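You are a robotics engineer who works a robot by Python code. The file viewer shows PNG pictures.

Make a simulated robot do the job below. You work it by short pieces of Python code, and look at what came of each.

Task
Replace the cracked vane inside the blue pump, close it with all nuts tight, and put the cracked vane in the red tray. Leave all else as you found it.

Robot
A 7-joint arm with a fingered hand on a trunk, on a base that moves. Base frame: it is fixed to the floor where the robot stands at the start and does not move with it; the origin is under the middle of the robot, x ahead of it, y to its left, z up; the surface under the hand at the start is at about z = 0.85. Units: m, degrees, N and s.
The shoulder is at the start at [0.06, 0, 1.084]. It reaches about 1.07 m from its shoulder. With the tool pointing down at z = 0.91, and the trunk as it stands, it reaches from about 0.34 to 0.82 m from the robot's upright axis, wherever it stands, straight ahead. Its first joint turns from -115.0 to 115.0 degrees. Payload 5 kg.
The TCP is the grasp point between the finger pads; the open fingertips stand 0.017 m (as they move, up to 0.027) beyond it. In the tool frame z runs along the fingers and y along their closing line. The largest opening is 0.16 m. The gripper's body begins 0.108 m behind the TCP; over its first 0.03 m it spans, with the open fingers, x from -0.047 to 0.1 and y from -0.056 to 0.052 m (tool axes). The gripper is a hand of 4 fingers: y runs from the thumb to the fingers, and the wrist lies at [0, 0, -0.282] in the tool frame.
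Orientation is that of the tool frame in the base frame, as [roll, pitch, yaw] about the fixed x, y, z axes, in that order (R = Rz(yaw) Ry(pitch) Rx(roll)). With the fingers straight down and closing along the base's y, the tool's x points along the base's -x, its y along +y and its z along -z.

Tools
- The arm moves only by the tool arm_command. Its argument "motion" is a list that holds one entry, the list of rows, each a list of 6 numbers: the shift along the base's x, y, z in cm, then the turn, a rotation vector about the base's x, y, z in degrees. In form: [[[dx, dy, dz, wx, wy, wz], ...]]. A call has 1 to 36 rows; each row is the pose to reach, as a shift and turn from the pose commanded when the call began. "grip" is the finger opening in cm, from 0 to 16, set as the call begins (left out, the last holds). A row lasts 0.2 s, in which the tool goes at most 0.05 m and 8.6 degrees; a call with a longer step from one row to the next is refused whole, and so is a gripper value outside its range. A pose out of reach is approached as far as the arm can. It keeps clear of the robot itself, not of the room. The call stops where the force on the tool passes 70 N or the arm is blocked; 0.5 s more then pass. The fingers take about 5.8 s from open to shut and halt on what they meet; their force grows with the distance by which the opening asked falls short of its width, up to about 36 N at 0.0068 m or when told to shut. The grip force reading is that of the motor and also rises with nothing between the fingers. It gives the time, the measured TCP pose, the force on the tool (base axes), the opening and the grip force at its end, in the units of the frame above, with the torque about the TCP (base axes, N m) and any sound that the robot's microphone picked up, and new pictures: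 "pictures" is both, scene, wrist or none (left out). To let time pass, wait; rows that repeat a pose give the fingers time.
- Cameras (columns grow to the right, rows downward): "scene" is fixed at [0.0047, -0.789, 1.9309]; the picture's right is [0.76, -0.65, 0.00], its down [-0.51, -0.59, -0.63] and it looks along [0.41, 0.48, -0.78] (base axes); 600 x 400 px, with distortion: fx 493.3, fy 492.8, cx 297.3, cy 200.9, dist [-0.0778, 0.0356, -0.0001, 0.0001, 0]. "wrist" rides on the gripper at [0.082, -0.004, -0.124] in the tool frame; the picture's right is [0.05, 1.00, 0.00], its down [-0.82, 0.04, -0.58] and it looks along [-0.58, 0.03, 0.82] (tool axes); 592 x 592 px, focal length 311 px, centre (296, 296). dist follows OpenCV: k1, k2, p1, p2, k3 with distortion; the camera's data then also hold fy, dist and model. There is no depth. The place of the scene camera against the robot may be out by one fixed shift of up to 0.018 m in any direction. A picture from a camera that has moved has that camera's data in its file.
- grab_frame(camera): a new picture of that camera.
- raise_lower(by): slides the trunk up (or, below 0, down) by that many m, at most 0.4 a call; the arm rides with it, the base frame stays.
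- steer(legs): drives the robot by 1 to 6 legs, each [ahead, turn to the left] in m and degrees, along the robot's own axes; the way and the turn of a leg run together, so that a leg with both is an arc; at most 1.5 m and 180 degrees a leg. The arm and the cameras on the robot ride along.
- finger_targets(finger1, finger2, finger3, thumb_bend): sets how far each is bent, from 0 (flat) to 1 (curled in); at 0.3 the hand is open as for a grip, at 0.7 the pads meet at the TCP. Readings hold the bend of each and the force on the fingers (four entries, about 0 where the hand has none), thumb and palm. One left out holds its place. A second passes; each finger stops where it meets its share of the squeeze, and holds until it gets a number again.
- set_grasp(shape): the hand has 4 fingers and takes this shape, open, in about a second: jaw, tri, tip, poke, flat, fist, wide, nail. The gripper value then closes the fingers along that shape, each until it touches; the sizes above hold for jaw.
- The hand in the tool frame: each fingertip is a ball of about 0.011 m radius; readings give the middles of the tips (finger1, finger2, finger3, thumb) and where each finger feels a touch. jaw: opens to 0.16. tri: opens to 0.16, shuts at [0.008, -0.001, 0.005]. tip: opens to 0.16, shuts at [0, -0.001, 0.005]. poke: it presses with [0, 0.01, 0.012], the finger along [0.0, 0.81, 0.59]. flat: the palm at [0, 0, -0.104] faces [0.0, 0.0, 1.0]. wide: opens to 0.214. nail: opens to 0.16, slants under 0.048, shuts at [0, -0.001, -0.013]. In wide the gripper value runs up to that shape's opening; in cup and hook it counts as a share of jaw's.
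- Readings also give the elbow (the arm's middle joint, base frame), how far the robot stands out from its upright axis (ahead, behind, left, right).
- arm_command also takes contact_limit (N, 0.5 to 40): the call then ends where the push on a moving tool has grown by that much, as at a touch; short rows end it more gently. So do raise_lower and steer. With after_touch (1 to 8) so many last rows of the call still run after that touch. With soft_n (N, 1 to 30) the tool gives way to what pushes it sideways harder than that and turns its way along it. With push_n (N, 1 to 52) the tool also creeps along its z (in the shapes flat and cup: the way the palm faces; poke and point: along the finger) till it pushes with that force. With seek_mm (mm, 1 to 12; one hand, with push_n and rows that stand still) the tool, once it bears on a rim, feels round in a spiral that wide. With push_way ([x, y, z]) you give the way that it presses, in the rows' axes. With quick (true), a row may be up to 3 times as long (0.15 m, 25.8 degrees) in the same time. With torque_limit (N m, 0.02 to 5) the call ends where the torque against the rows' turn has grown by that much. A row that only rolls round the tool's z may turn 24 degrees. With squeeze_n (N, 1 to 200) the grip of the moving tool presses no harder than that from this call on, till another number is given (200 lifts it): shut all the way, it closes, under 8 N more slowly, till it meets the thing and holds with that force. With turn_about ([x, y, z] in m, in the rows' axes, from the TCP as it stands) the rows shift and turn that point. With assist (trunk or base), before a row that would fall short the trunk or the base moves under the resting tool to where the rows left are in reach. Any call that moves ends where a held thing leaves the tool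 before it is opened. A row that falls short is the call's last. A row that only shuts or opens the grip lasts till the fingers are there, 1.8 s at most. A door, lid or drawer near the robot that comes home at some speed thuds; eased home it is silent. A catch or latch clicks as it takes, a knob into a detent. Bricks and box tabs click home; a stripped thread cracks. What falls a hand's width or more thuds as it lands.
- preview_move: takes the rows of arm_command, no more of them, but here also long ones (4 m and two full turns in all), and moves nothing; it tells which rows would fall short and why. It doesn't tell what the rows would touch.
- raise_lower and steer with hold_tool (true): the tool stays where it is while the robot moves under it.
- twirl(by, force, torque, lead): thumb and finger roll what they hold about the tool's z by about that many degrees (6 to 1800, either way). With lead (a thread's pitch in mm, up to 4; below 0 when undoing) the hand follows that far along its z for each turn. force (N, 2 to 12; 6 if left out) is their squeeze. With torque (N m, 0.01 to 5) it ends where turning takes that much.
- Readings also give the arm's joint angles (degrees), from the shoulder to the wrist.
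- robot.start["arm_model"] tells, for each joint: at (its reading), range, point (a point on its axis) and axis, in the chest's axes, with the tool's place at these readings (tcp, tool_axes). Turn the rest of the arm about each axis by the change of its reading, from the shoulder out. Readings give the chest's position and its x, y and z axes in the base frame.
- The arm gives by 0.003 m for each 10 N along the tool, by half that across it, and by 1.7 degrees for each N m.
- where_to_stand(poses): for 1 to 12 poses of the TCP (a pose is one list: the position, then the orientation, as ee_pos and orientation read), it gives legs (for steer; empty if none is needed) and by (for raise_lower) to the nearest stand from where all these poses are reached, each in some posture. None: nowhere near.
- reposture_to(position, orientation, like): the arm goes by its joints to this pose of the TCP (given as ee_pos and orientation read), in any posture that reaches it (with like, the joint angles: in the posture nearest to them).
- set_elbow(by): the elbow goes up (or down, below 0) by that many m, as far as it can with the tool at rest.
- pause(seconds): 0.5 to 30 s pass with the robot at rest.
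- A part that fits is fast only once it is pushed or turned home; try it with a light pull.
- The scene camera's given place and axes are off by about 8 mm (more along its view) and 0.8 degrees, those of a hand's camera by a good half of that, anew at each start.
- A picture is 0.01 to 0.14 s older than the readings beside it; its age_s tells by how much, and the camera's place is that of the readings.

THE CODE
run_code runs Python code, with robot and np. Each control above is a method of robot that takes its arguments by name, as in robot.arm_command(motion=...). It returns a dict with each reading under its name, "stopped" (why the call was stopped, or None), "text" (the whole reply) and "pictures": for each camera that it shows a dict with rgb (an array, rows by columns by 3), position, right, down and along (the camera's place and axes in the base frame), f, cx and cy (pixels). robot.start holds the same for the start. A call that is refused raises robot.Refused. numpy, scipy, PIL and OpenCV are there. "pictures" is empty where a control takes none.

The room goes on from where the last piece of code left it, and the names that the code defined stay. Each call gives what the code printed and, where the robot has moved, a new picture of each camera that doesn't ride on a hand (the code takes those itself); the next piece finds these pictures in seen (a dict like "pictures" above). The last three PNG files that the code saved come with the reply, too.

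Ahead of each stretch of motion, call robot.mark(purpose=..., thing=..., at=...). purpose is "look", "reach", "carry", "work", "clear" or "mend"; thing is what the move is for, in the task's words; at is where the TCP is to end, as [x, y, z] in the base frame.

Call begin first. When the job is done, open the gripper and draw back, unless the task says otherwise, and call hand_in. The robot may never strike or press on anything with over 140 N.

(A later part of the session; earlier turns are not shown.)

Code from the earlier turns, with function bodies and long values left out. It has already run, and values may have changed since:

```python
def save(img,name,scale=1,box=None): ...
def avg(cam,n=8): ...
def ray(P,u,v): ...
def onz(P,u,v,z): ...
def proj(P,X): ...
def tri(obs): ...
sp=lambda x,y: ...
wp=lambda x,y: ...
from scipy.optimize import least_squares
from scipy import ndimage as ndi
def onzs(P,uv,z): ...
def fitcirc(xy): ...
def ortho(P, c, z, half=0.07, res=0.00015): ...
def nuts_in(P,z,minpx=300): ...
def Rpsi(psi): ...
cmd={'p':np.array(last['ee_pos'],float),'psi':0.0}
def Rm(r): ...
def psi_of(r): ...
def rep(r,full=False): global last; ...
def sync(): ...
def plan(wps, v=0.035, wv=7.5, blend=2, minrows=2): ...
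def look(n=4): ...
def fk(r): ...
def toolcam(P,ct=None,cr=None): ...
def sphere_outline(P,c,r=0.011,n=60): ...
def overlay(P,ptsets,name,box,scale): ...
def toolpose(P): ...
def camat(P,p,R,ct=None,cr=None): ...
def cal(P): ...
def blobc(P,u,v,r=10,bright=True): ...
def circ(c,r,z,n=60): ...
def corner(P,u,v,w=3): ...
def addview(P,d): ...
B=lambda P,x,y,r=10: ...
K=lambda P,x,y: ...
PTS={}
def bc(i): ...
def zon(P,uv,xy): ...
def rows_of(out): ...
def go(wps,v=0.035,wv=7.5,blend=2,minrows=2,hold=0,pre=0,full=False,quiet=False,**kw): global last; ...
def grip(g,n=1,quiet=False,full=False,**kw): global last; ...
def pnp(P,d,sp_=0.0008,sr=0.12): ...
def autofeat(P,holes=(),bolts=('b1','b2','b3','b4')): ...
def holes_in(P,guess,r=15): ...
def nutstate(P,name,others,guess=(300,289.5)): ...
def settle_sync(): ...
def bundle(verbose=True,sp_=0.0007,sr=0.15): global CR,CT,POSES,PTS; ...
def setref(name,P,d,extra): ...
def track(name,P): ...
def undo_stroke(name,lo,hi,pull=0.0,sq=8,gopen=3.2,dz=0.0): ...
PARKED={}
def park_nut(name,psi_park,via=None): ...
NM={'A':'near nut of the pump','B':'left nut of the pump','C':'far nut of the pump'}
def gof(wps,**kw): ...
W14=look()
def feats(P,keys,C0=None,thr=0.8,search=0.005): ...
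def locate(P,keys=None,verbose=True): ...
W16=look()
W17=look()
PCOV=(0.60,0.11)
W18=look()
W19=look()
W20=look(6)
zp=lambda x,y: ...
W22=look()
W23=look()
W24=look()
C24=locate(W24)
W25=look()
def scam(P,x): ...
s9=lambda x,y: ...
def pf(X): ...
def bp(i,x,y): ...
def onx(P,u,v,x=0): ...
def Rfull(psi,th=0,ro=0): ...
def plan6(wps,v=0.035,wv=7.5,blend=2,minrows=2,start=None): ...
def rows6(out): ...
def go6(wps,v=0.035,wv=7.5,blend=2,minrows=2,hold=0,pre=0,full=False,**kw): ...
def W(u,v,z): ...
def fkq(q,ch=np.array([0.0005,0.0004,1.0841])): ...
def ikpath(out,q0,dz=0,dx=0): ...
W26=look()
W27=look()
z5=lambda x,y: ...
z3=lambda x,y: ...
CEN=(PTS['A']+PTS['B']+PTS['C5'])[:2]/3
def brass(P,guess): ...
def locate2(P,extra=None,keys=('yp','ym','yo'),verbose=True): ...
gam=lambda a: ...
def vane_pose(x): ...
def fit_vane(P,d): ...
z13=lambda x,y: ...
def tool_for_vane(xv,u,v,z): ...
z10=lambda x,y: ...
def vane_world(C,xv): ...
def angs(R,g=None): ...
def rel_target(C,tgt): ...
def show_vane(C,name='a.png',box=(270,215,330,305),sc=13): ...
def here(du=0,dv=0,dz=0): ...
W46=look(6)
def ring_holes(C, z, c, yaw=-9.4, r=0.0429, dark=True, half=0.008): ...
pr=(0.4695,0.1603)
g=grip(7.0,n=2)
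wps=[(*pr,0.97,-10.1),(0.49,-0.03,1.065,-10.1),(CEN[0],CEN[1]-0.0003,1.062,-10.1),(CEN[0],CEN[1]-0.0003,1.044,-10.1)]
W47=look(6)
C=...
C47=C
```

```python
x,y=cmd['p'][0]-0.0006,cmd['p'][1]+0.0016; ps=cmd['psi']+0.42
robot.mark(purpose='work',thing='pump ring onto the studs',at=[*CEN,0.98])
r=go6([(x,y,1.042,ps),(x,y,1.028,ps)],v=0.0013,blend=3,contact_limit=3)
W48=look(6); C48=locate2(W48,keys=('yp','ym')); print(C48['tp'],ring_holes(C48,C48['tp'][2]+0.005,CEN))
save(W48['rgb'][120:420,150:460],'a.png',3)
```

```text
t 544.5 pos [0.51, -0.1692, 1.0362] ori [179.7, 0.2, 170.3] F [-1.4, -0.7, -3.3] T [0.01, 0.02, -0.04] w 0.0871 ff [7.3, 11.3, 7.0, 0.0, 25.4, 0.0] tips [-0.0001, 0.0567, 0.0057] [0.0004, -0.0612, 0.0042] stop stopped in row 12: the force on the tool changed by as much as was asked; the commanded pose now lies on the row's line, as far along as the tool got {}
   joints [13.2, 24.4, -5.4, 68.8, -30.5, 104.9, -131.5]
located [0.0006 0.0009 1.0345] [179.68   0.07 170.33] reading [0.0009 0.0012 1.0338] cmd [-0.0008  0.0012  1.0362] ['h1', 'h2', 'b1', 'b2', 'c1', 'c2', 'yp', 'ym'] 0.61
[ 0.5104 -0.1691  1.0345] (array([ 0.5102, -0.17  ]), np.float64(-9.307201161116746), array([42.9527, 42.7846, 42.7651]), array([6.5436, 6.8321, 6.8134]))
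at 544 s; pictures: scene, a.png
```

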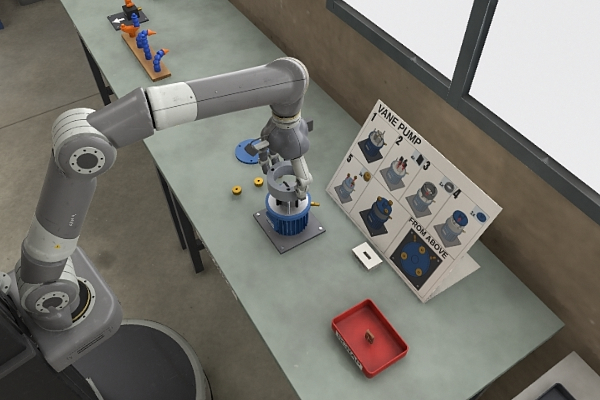

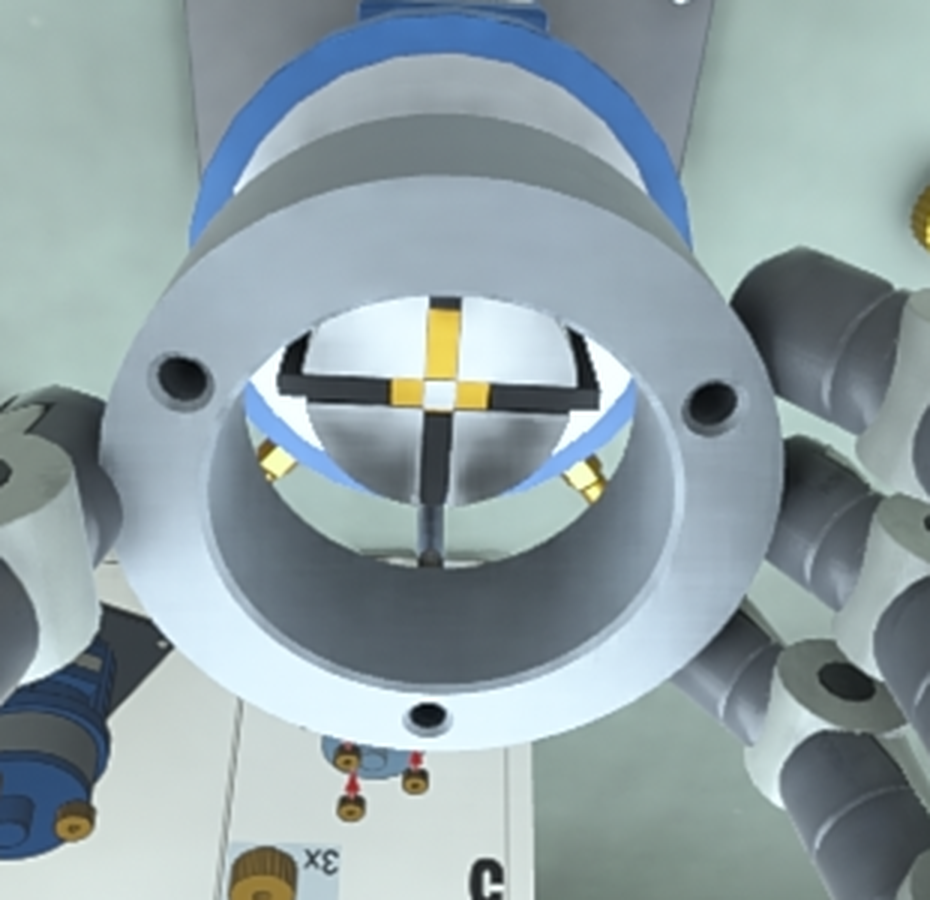

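```python
cmd['p'][2]=1.0352
x,y=x-0.0009,y+0.0001
r=go6([(x,y,1.0348,ps),(x,y,1.019,ps)],v=0.002,blend=2,contact_limit=5,hold=2); print(r.get('mean force'))
W48=look(6); C48=locate2(W48,keys=('yp','ym')); print(C48['tp'],ring_holes(C48,C48['tp'][2]+0.005,CEN))
save(W48['rgb'][120:420,150:460],'a.png',3)
```

```text
t 547.5 pos [0.5088, -0.1681, 1.0195] ori [179.7, 0.2, 170.3] F [-0.1, 1.2, -4.4] T [0.01, 0.0, -0.02] w 0.0871 ff [7.4, 11.4, 7.5, 0.1, 25.6, 0.1] tips [-0.0001, 0.0567, 0.0057] [0.0004, -0.0612, 0.0042] stop None {}
   joints [13.3, 24.2, -5.3, 71.4, -29.0, 101.6, -130.0]
[-0.59, 0.51, -3.76]
located [-0.0001  0.0007  1.0184] [179.66   0.12 170.3 ] reading [-0.0004  0.0013  1.0188] cmd [-0.0017  0.0011  1.019 ] ['h2', 'b1', 'b2', 'c1', 'c2', 'yp', 'ym'] 0.19
[ 0.5097 -0.1692  1.0184] (array([ 0.5095, -0.17  ]), np.float64(-9.307374198426302), array([43.1137, 42.8389, 42.7803]), array([6.5378, 6.7881, 6.774 ]))
at 547 s; pictures: scene, a.png
```

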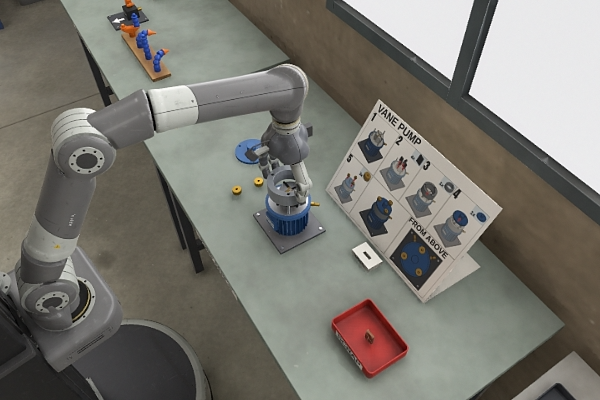

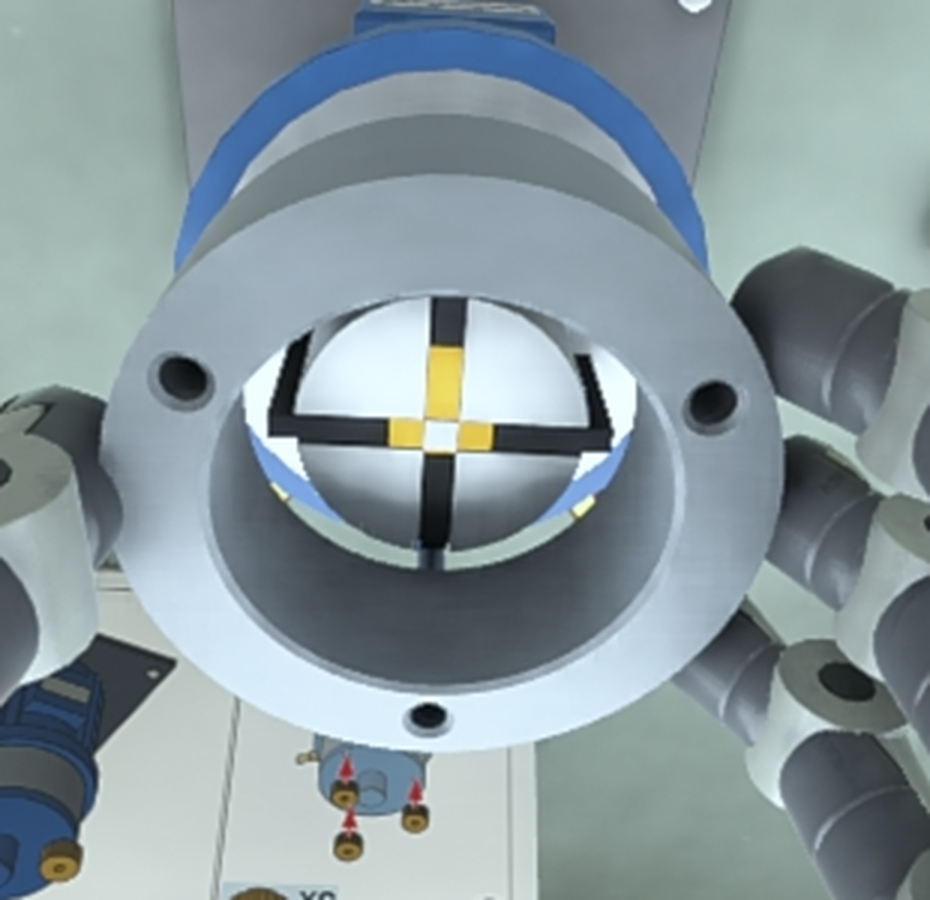

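```python
y+=0.0002
r=go6([(x,y,1.011,ps),(x,y,0.986,ps),(x,y,0.9815,ps),(x,y,0.977,ps)],v=0.0035,blend=4,contact_limit=5); print(r.get('mean force'))
W49=look(6); C49=locate2(W49); print(C49['tp'])
save(np.hstack([W22['rgb'][120:420,150:460],W49['rgb'][120:420,150:460]]),'a.png',2.6)
```

```text
t 552.6 pos [0.5074, -0.169, 0.9824] ori [179.7, 0.2, 170.3] F [-0.4, 1.0, -1.4] T [0.12, -0.03, -0.03] w 0.0871 ff [7.2, 11.0, 7.3, 0.0, 25.3, 0.0] tips [-0.0001, 0.0567, 0.0057] [0.0004, -0.0612, 0.0042] stop stopped in row 23: the force on the tool changed by as much as was asked; the commanded pose now lies on the row's line, as far along as the tool got {}
   joints [13.6, 24.5, -4.8, 76.6, -25.8, 94.3, -127.0]
None
located [-0.0001  0.0007  0.9795] [179.56   0.04 170.28] reading [-0.0005  0.0002  0.98  ] cmd [-0.0017  0.0013  0.9823] ['h2', 'sA', 'sC', 'b1', 'b2', 'c1', 'c2', 'yp', 'ym', 'yo'] 0.58
[ 0.5097 -0.1692  0.9795]
at 553 s; pictures: scene, a.png
```

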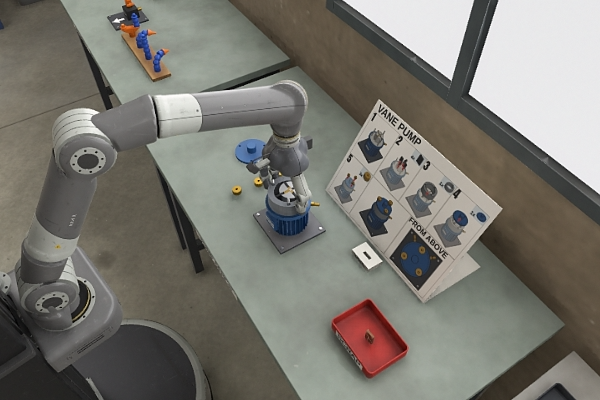

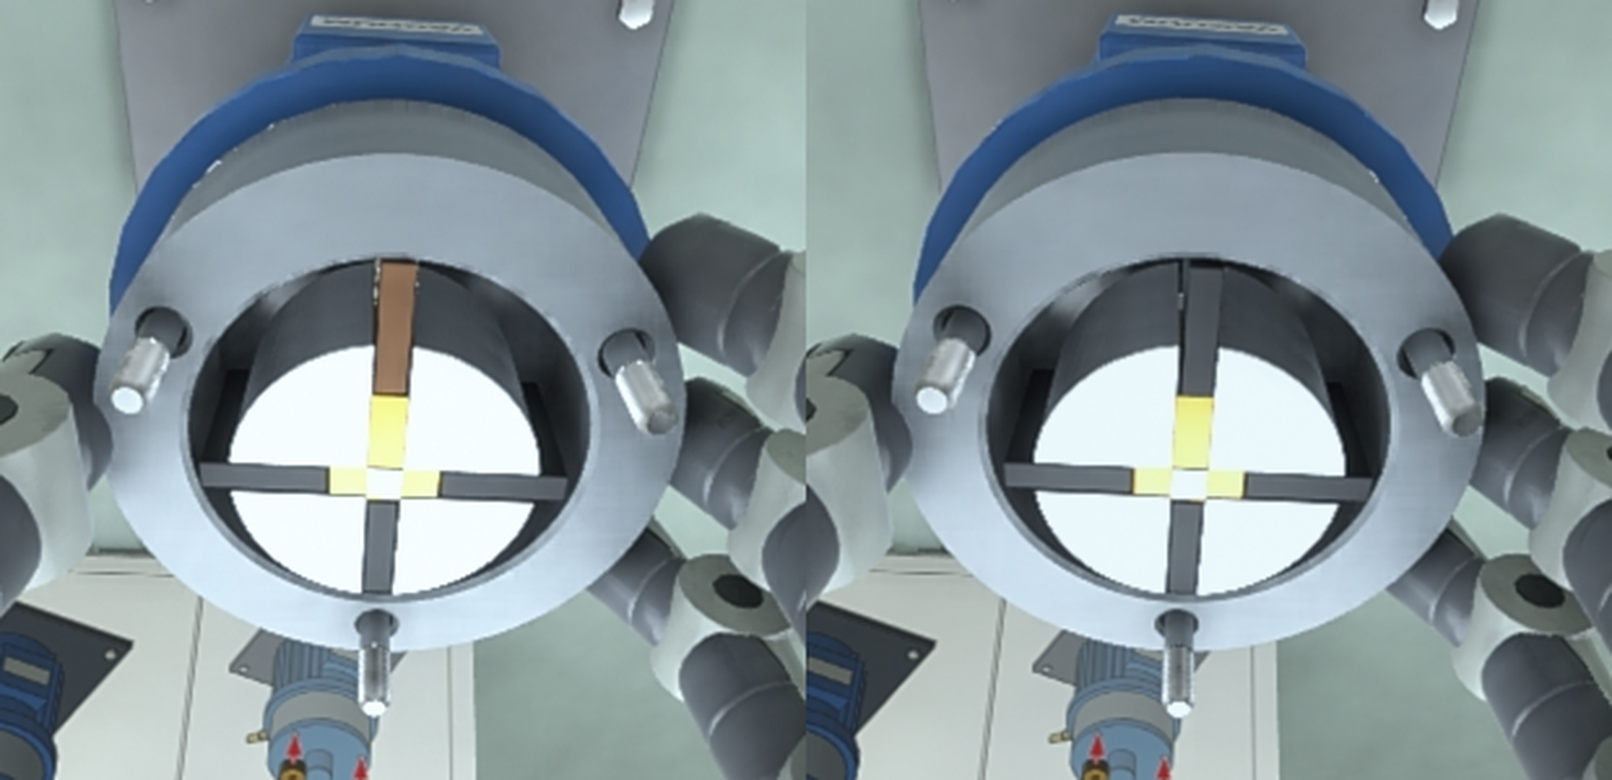

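```python
cmd['p']=np.array([0.5090,-0.1688,0.9802])
robot.mark(purpose='clear',thing='pump ring',at=[*CEN,1.05])
grip(11.6,n=1)
r=go6([(0.509,-0.1688,1.05,ps)],v=0.018,blend=2)
if r['stopped']: r=go6([(0.509,-0.1688,1.05,ps)],v=0.018,blend=2)
robot.mark(purpose='reach',thing='pump cover by its knob',at=[*PCOV,0.879])
rep(robot.set_grasp(shape='tip'))
W50=look(4); save(W50['rgb'],'a.png',5,(205,110,395,320))
go6([(0.555,-0.02,1.04,-10),(0.5995,0.1105,0.96,-10),(0.5995,0.1105,0.912,-10)],v=0.022,blend=3,grip=3.8,hold=1,squeeze_n=20)
W51=look(6)
for P in (W18,W19,W51):
    C=cal(P); print(C['tp'],ring_holes(C,0.8595,(0.600,0.1105)))
C=locate(W17,verbose=False); print(C['tp'])
save(W51['rgb'],'b.png',5,(190,130,410,330))
```

```text
t 554.0 pos [0.5075, -0.169, 0.9822] ori [179.7, 0.3, 170.3] F [0.1, -1.9, 0.5] T [-0.02, 0.0, 0.0] w 0.1153 ff [0.0, 0.0, 0.1, 0.1, 0.1, 0.0] tips [0.0004, 0.0684, 0.006] [-0.0011, -0.0699, 0.0035] stop None {}
t 555.4 pos [0.5074, -0.1671, 1.0498] ori [179.8, 0.5, 170.3] F [0.7, -0.2, 0.0] T [0.03, -0.01, -0.04] w 0.1161 ff [0.0, 0.0, 0.1, 0.0, 0.0, 0.0] tips [0.0004, 0.0684, 0.006] [-0.0011, -0.0699, 0.0035] stop None {}
   joints [13.5, 24.1, -5.0, 67.1, -31.9, 107.4, -132.6]
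t 556.3 pos [0.5086, -0.1684, 1.0501] ori [179.6, 0.3, 170.3] F [0.3, -0.2, 0.1] T [-0.02, 0.04, 0.01] w 0.1587 ff [0.0, 0.0, 0.0, 0.0, 0.0, 0.0] tips [-0.0003, 0.09, 0.0055] [-0.0005, -0.0926, 0.0045] stop None {}
t 561.1 pos [0.5976, 0.1111, 0.9118] ori [179.6, 0.3, 170.3] F [-0.2, -1.1, 0.0] T [-0.01, 0.01, -0.02] w 0.0385 ff [0.0, 0.1, 0.0, 0.0, 0.1, 0.1] tips [-0.0002, 0.0286, 0.0064] [-0.0006, -0.0319, 0.0037] stop None {}
   joints [-8.3, 38.4, 2.1, 64.3, -28.5, 91.8, -97.4]
[0.6009 0.1103 0.8795] (array([0.6024, 0.11  ]), np.float64(-9.583116352944277), array([42.9968, 42.9766, 42.9541]), array([6.0807, 6.3581, 6.3551]))
[0.5994 0.1109 0.8785] (array([0.6011, 0.1099]), np.float64(-9.532435172250175), array([42.7808, 42.8052, 42.7526]), array([6.0629, 6.3471, 6.2531]))
[0.5992 0.1107 0.9132] (array([0.6014, 0.1104]), np.float64(-9.511167322738908), array([42.8993, 42.8648, 42.8412]), array([5.9409, 6.2683, 6.1515]))
[ 0.509  -0.1688  1.0498]
at 561 s; pictures: scene, a.png, b.png
```

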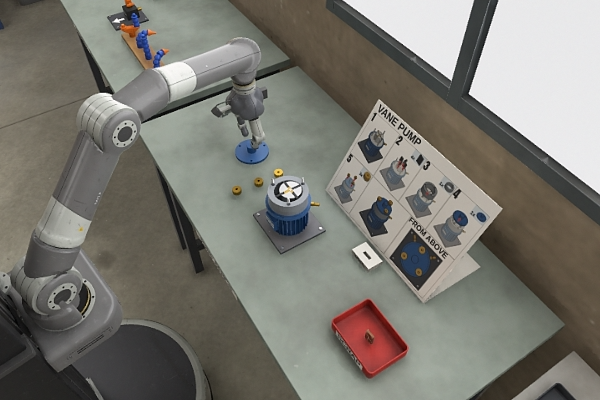

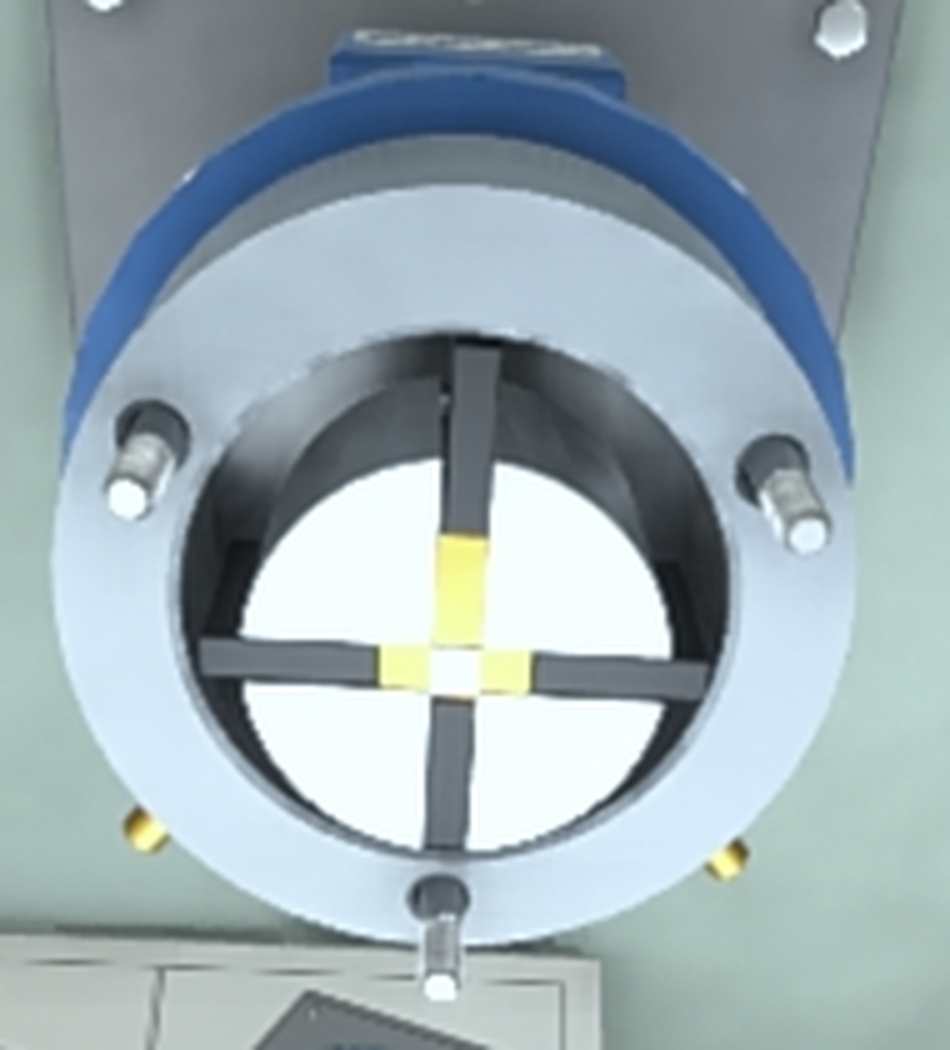

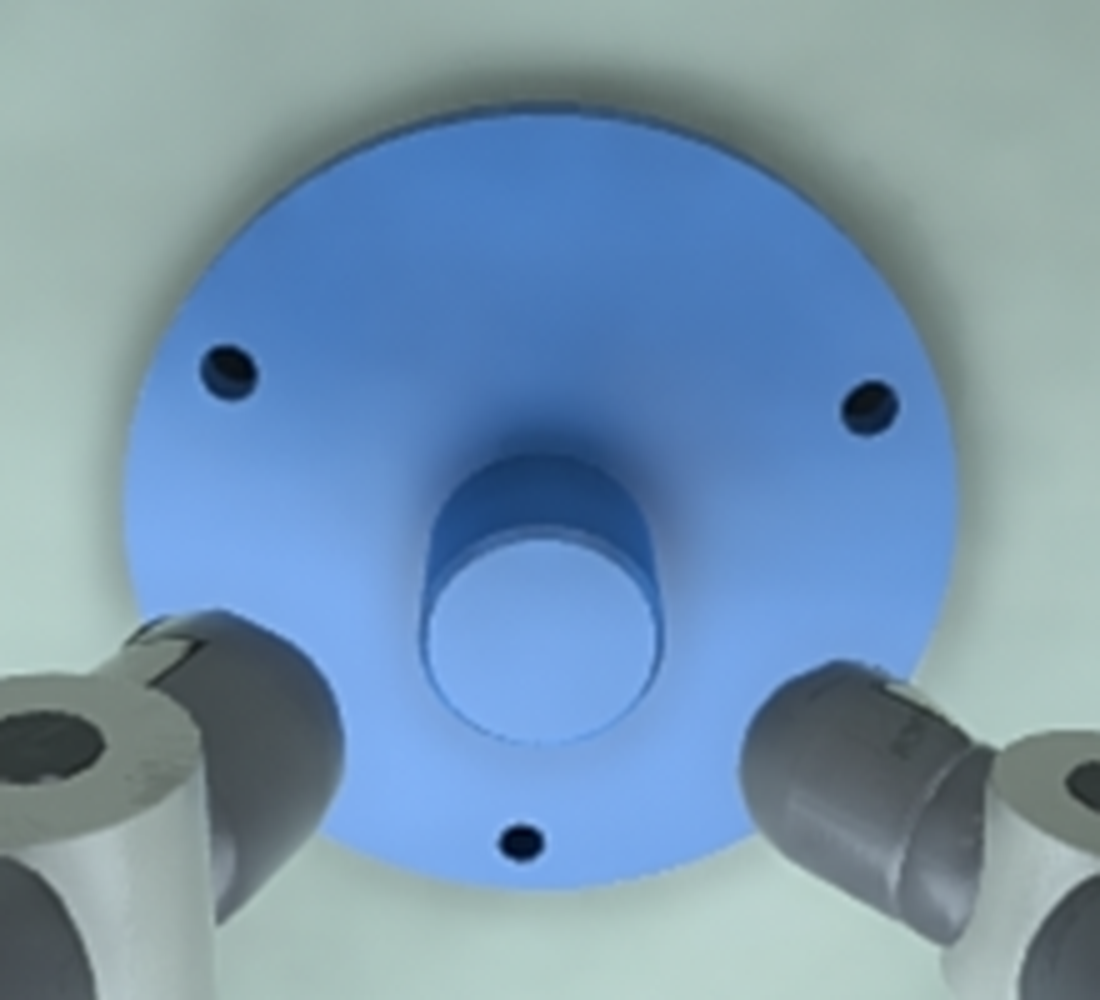

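```python
pc=(0.6012,0.1102)
go6([(*pc,0.8788,-10)],v=0.007,blend=2,grip=3.4)
g=grip(1.2,n=1); print(g.get('touch'))
P=look(4); C=cal(P); print(C['tp'],ring_holes(C,C['tp'][2]-0.0195,pc))
robot.mark(purpose='carry',thing='pump cover',at=[*CEN,1.0135])
x,y=CEN[0]-0.0006,CEN[1]+0.0003
r=go6([(*pc,0.96,-10),(0.555,-0.02,1.06,-10),(x,y,1.058,-10),(x,y,1.041,-10)],v=0.025,blend=3,hold=1)
W52=look(6); C52=locate(W52); print(ring_holes(C52,C52['tp'][2]-0.0195,CEN))
save(np.hstack([W17['rgb'][70:390,170:430],W52['rgb'][70:390,170:430]]),'a.png',3); WCOVG=P
```

```text
t 562.8 pos [0.6, 0.1092, 0.88] ori [179.7, 0.2, 170.3] F [-0.8, 0.3, 0.0] T [0.02, 0.03, 0.03] w 0.0343 ff [0.0, 0.0, 0.0, 0.1, 0.0, 0.1] tips [-0.0001, 0.0268, 0.0058] [-0.0003, -0.0302, 0.0036] stop None {}
   joints [-7.9, 39.6, 2.4, 67.2, -26.7, 86.7, -95.2]
t 564.1 pos [0.6, 0.1093, 0.8796] ori [179.6, 0.3, 170.3] F [-0.3, -0.6, 0.1] T [0.02, 0.0, -0.04] w 0.0234 ff [0.0, 17.7, 0.0, 0.0, 17.6, 0.0] tips [0.0, 0.0204, 0.0063] [0.0005, -0.0246, 0.0047] stop None {}
[None, [-0.0009, 0.0141, 0.0057], None, [-0.0008, -0.0135, 0.004]]
[0.6011 0.109  0.8784] (array([0.6017, 0.109 ]), np.float64(-9.627535317337905), array([42.8001, 42.7566, 42.7178]), array([6.0734, 6.2704, 6.3058]))
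t 569.0 pos [0.5087, -0.1694, 1.0423] ori [179.6, 0.3, 170.3] F [0.3, 0.0, -2.3] T [0.01, -0.03, 0.02] w 0.0233 ff [0.0, 17.6, 0.1, 0.0, 17.7, 0.0] tips [0.0, 0.0204, 0.0063] [0.0005, -0.0246, 0.0047] stop None {}
   joints [15.1, 24.3, -2.8, 68.1, -32.1, 105.9, -131.5]
located [ 0.5094 -0.1704  1.0415] [179.7    0.13 170.37] reading [ 0.5098 -0.1708  1.0419] ['b1', 'b2', 'c1', 'c2', 'h1', 'h2', 'h3'] 0.32
(array([ 0.5108, -0.1705]), np.float64(-9.518564381564104), array([42.0728, 43.2471, 42.9406]), array([5.9505, 4.9764, 4.6906]))
at 569 s; pictures: scene, a.png
```

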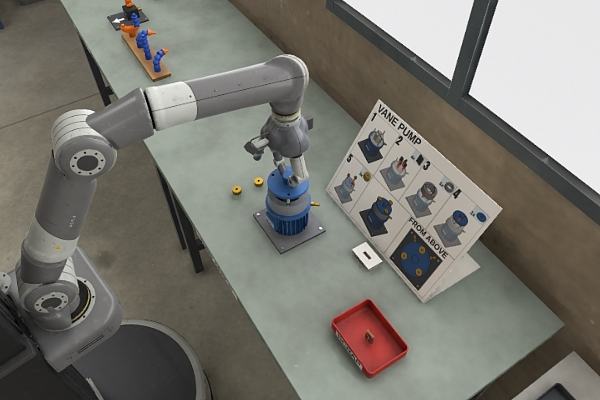

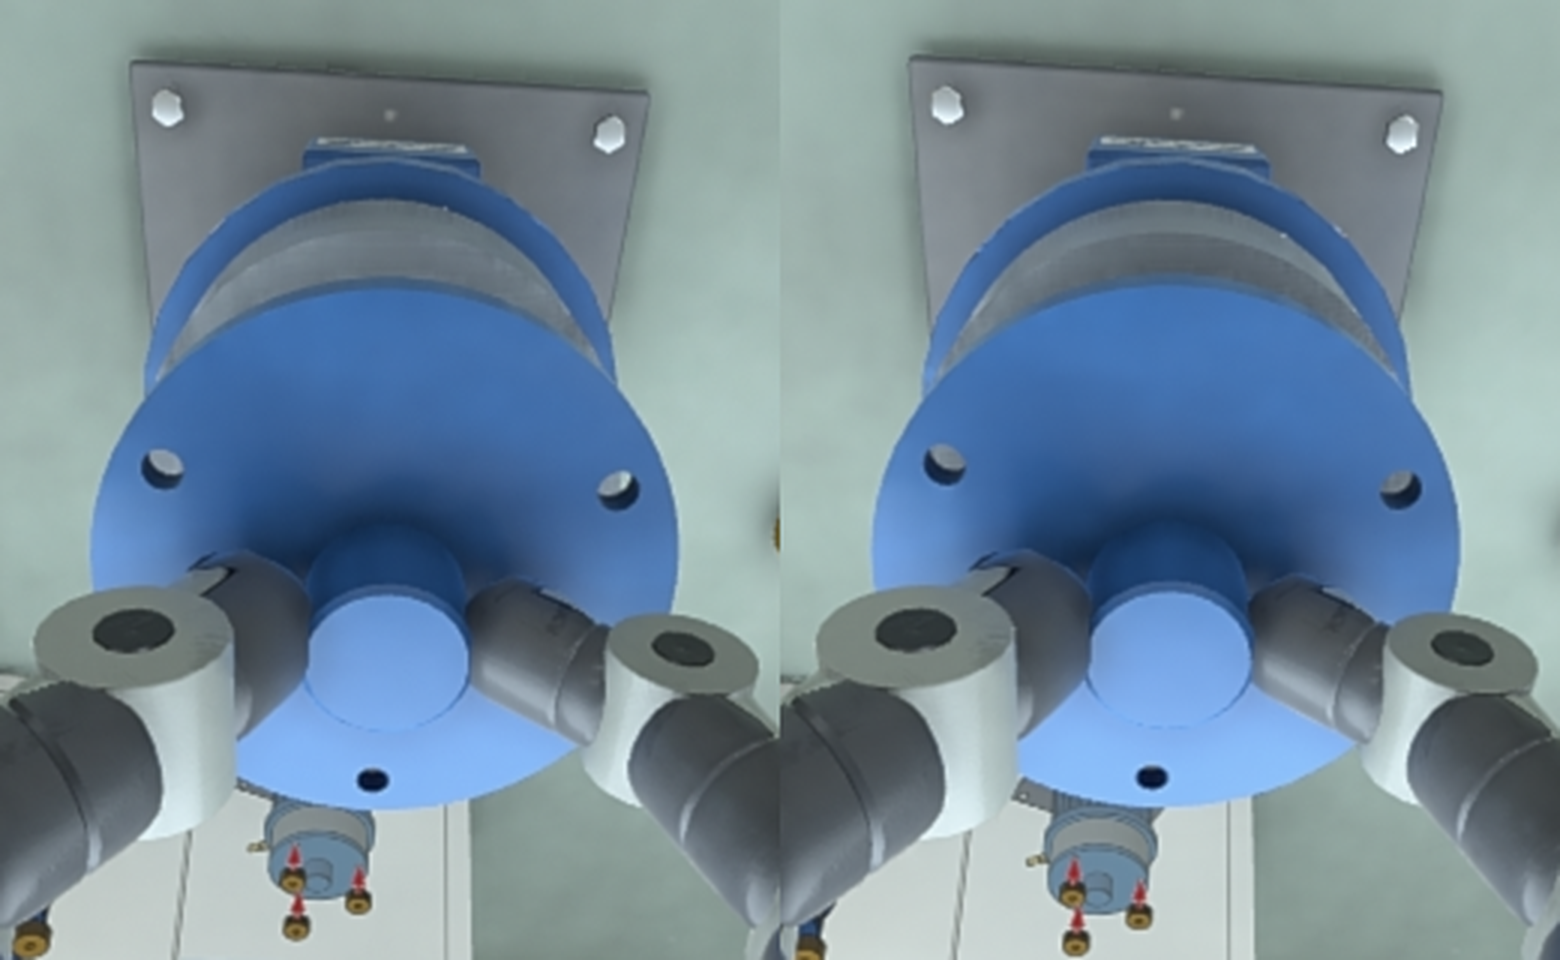

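```python
y+=0.0007; ps=-9.85
robot.mark(purpose='work',thing='pump cover onto the studs',at=[*CEN,1.0135])
r=go6([(x,y,1.039,ps),(x,y,1.026,ps)],v=0.0012,blend=3,contact_limit=3.5,hold=2); print(r.get('mean force'))
W53=look(6); C53=locate(W53)
save(np.hstack([W52['rgb'][70:390,170:430],W53['rgb'][70:390,170:430]]),'a.png',3)
```

```text
t 571.8 pos [0.5086, -0.1689, 1.0345] ori [179.7, 0.2, 170.3] F [-0.2, -0.6, -2.2] T [0.0, -0.02, 0.0] w 0.0233 ff [0.0, 17.6, 0.0, 0.1, 17.7, 0.1] tips [0.0, 0.0204, 0.0063] [0.0005, -0.0246, 0.0047] stop stopped in row 11: the force on the tool changed by as much as was asked; the commanded pose now lies on the row's line, as far along as the tool got {}
   joints [15.1, 24.2, -2.7, 69.3, -31.4, 104.4, -130.6]
None
located [ 0.5097 -0.1691  1.0331] [179.75   0.07 170.35] reading [ 0.5099 -0.1697  1.0335] ['b1', 'b2', 'c1', 'c2', 'h1', 'h2', 'h3'] 0.3
at 572 s; pictures: scene, a.png
```

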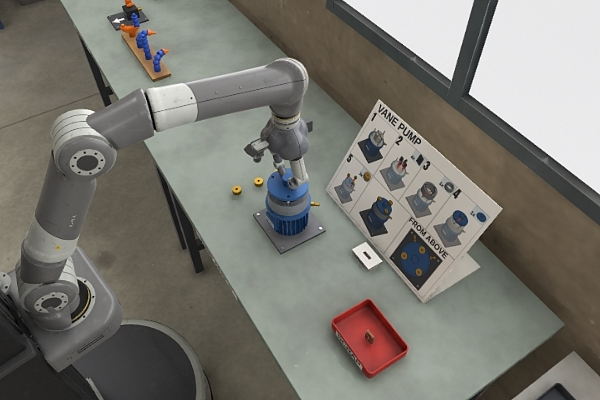

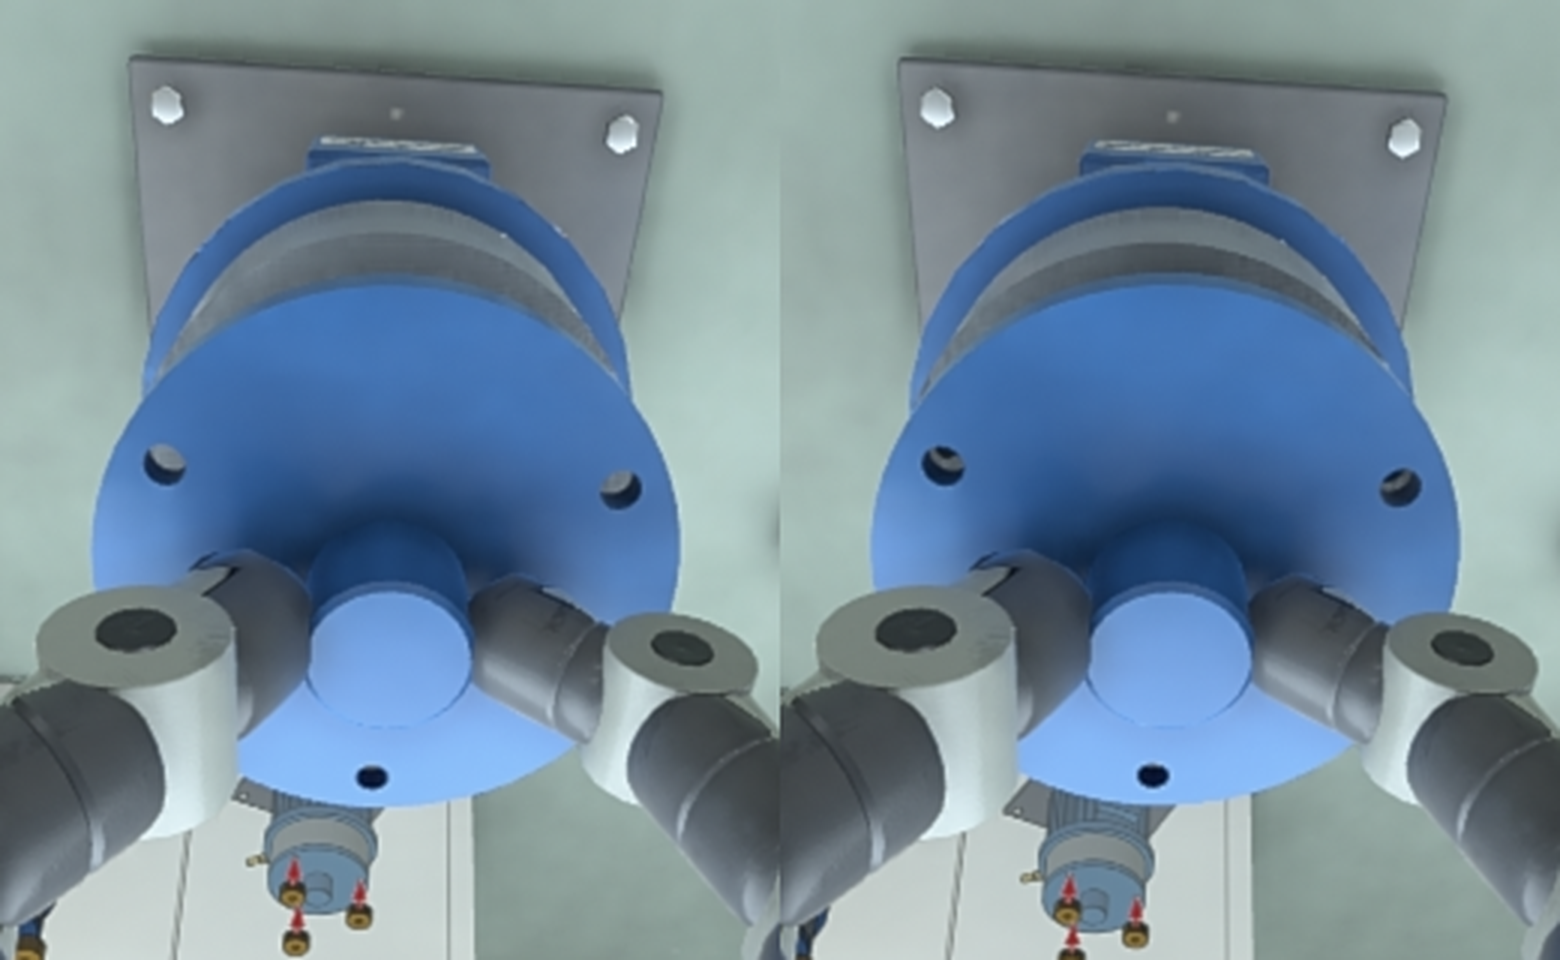

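```python
def fit_edge(C,c,r,z,a0,a1,sign=1,ch=None,w=0.0025):
    # radial offsets of an edge from the model circle
    out=[]; im=C['rgb'].astype(np.float32); g=im[...,2]-im[...,0] if ch=='blue' else im.mean(2)
    for a in np.radians(np.linspace(a0,a1,60)):
        rr=r+np.linspace(-w,w,51); X=np.c_[c[0]+rr*np.cos(a),c[1]+rr*np.sin(a),np.full(51,z)]; uv=proj(C,X)
        s=ndi.map_coordinates(g,[uv[:,1],uv[:,0]],order=3); d=np.abs(np.gradient(ndi.gaussian_filter1d(s,2))); out.append(X[np.argmax(d),:2])
    out=np.array(out); s=least_squares(lambda p:np.hypot(*(out-p).T)-r,np.array(c[:2]),loss='soft_l1',f_scale=0.0003); return s.x,np.median(abs(s.fun))
for P in (W16,W17,W52,W53):
    C=locate(P,verbose=False); zc=C['tp'][2]-0.0195
    print(C['tp'],'ring foot',fit_edge(C,CEN,0.0505,0.9485,125,215,ch='blue'),'cover low edge',fit_edge(C,CEN,0.0505,zc-0.009,128,212,ch='blue'))
C=C53
overlay(dict(C,rgb=gam(gam(C['rgb']))),[proj(C,circ(PTS[k],0.002,1.006,16)) for k in('sA','sB')],'a.png',(205,208,245,248),18)
overlay(dict(C,rgb=gam(gam(C['rgb']))),[proj(C,circ(PTS[k],0.002,1.006,16)) for k in('sA','sB')],'b.png',(357,213,397,253),18)
```

```text
[ 0.5085 -0.1689  1.0135] ring foot (array([ 0.509 , -0.1694]), np.float64(7.725372671484737e-05)) cover low edge (array([ 0.5109, -0.1692]), np.float64(0.0003448335602351908))
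[ 0.509  -0.1688  1.0498] ring foot (array([ 0.5093, -0.1694]), np.float64(5.76376902961806e-05)) cover low edge (array([ 0.5116, -0.169 ]), np.float64(0.00023537503462094794))
[ 0.5094 -0.1704  1.0415] ring foot (array([ 0.5089, -0.1699]), np.float64(0.00011210162136030336)) cover low edge (array([ 0.5114, -0.1699]), np.float64(0.00024629268940207574))
[ 0.5097 -0.1691  1.0331] ring foot (array([ 0.5091, -0.1698]), np.float64(7.97568450790799e-05)) cover low edge (array([ 0.5114, -0.1689]), np.float64(0.00027914705567092316))
at 572 s; pictures: a.png, b.png
```

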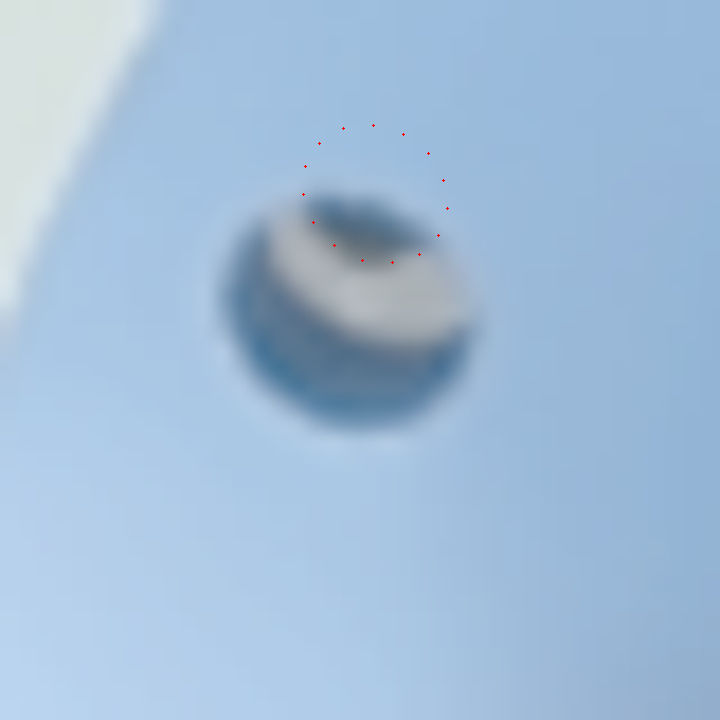

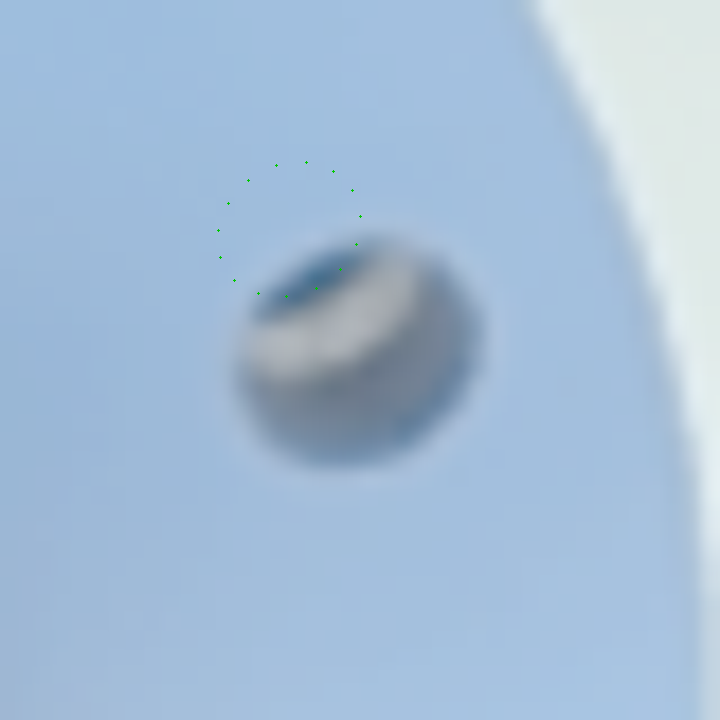

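```python
cmd['p'][2]=1.0336
x-=0.0005; y-=0.0008
r=go6([(x,y,1.0334,ps),(x,y,1.028,ps),(x,y,1.0155,ps),(x,y,1.0105,ps)],v=0.002,blend=3,contact_limit=5); print(r.get('mean force'))
W54=look(6); C54=locate(W54)
save(np.hstack([W16['rgb'][70:390,170:430],W54['rgb'][70:390,170:430]]),'a.png',3)
```

```text
t 576.0 pos [0.5078, -0.1697, 1.0158] ori [179.6, 0.3, 170.3] F [-0.2, -0.4, -0.5] T [0.05, 0.01, 0.01] w 0.0233 ff [0.0, 17.9, 0.0, 0.0, 18.0, 0.1] tips [0.0, 0.0204, 0.0063] [0.0005, -0.0246, 0.0047] stop stopped in row 18: the force on the tool changed by as much as was asked; the commanded pose now lies on the row's line, as far along as the tool got {}
   joints [15.3, 24.0, -2.5, 72.4, -29.6, 100.4, -128.9]
None
located [ 0.5081 -0.1696  1.0142] [179.64   0.29 170.38] reading [ 0.507  -0.1695  1.014 ] ['b1', 'b2', 'c1', 'c2', 'h1', 'h2', 'h3', 'sC'] 0.71
at 576 s; pictures: scene, a.png
```

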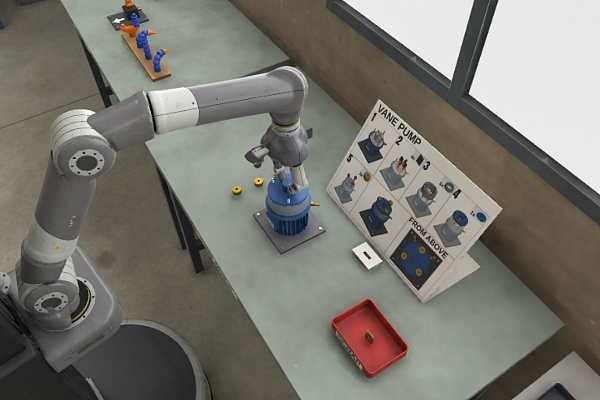

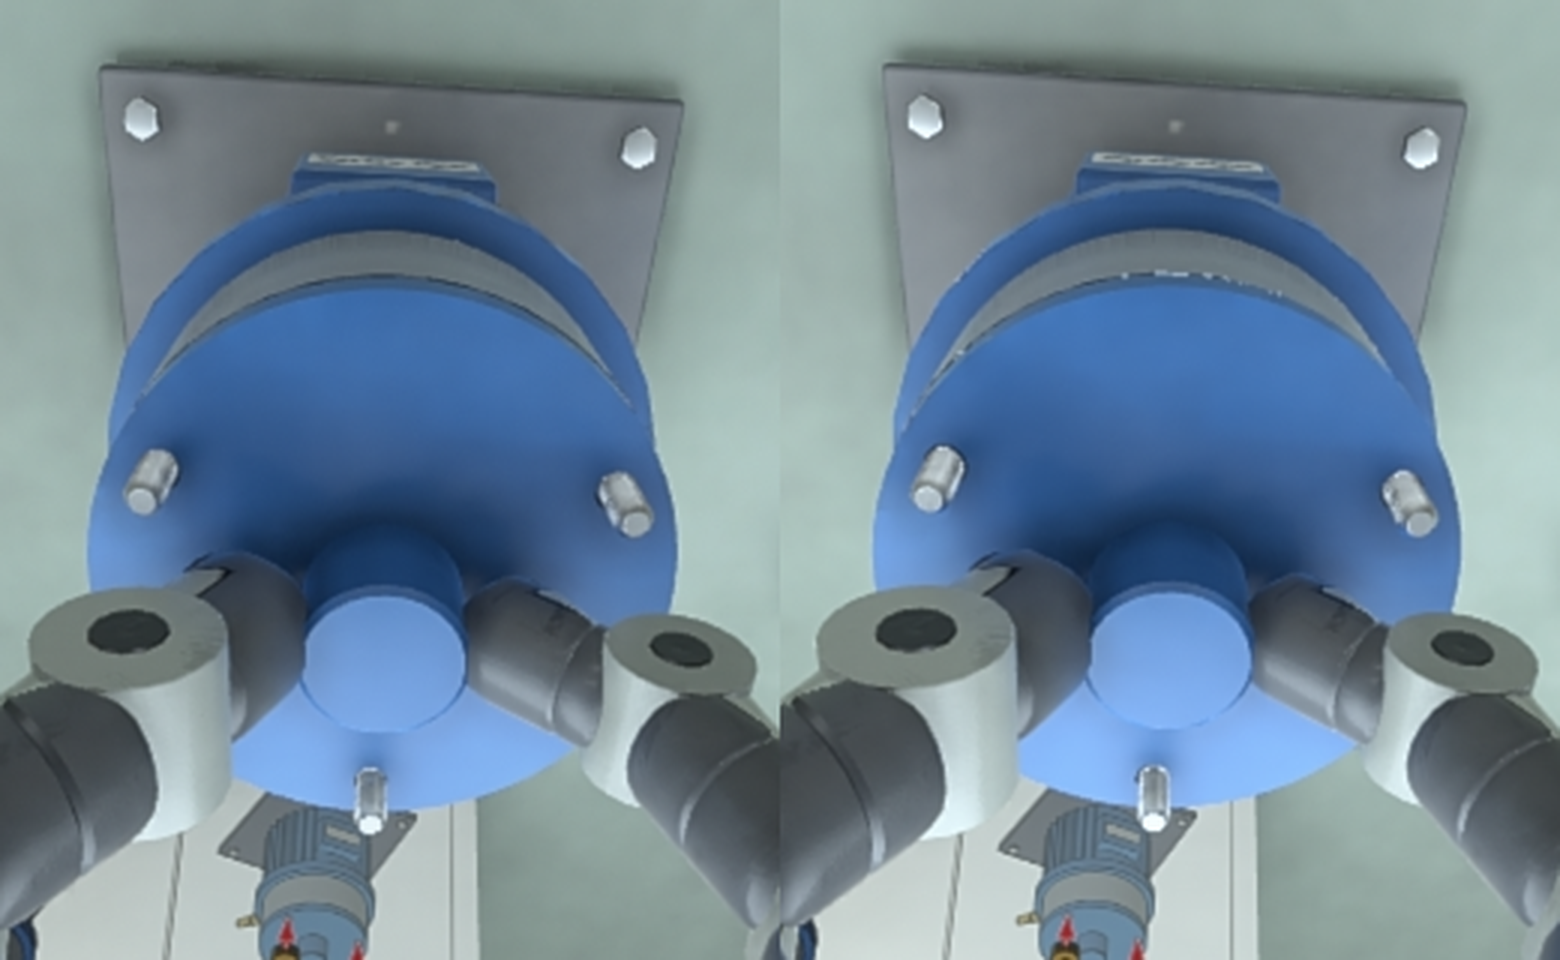

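```python
cmd['p'][2]=1.0140
robot.mark(purpose='clear',thing='pump cover',at=[*CEN,1.05])
grip(3.6)
NZ=0.866
NP={k:onz(cal(P),*h,NZ)[:2] for k,(P,h) in PARKED.items()}; print(NP)
for P in (W14,W20,W50):
    C=locate(P,verbose=False); print({k:onz(C,*holes_in(P,proj(C,[*NP[k],NZ]),r=7)[0],NZ)[:2] for k in 'AB'})
def gof6(wps,**kw):
    r=go6(wps,**kw)
    if r['stopped'] and 'held thing left' in r['stopped']: settle_sync(); r=go6(wps,**kw)
    return r
robot.mark(purpose='reach',thing=NM['C'],at=[*NP['C'],0.868])
gof6([(x,y,1.055,ps),(0.565,-0.06,1.055,-8),(*NP['C'],0.98,-5),(*NP['C'],0.893,-5)],v=0.028,blend=3,hold=1,squeeze_n=8)
def nut_offset(P,z,guess):
    C=cal(P); h=holes_in(P,proj(C,[*guess,z]),r=12)[0]; X=onz(C,*h,z); print('tool',C['tp'],'nut',X,'hole',h); return X[:2]-C['tp'][:2]
P=look(4); print(nut_offset(P,NZ,NP['C'])); save(P['rgb'],'w.png',1.6)
```

```text
t 577.5 pos [0.5079, -0.1696, 1.0156] ori [179.6, 0.3, 170.3] F [0.7, -0.4, -0.2] T [-0.01, 0.01, 0.0] w 0.0357 ff [0.1, 0.1, 0.1, 0.1, 0.0, 0.0] tips [0.0004, 0.0276, 0.0068] [0.0, -0.0309, 0.004] stop None {}
{'C': array([ 0.6001, -0.019 ]), 'B': array([ 0.5373, -0.007 ]), 'A': array([0.4719, 0.0094])}
{'A': array([0.47  , 0.0095]), 'B': array([ 0.5357, -0.0067])}
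{'A': array([0.4702, 0.0091]), 'B': array([ 0.5358, -0.0071])}
{'A': array([0.4701, 0.0093]), 'B': array([ 0.5358, -0.007 ])}
t 581.2 pos [0.6001, -0.0177, 0.8938] ori [179.7, 0.4, 175.1] F [-0.1, -0.4, -0.2] T [0.01, 0.02, -0.05] w 0.0357 ff [0.1, 0.0, 0.1, 0.0, 0.0, 0.0] tips [0.0004, 0.0276, 0.0068] [0.0, -0.0309, 0.004] stop None {}
   joints [3.6, 37.4, 3.0, 68.8, -27.3, 87.5, -111.1]
tool [ 0.6003 -0.019   0.8924] nut [ 0.6003 -0.0193  0.866 ] hole [297.5951 259.7402]
[-0.     -0.0003]
at 581 s; pictures: scene, w.png
```

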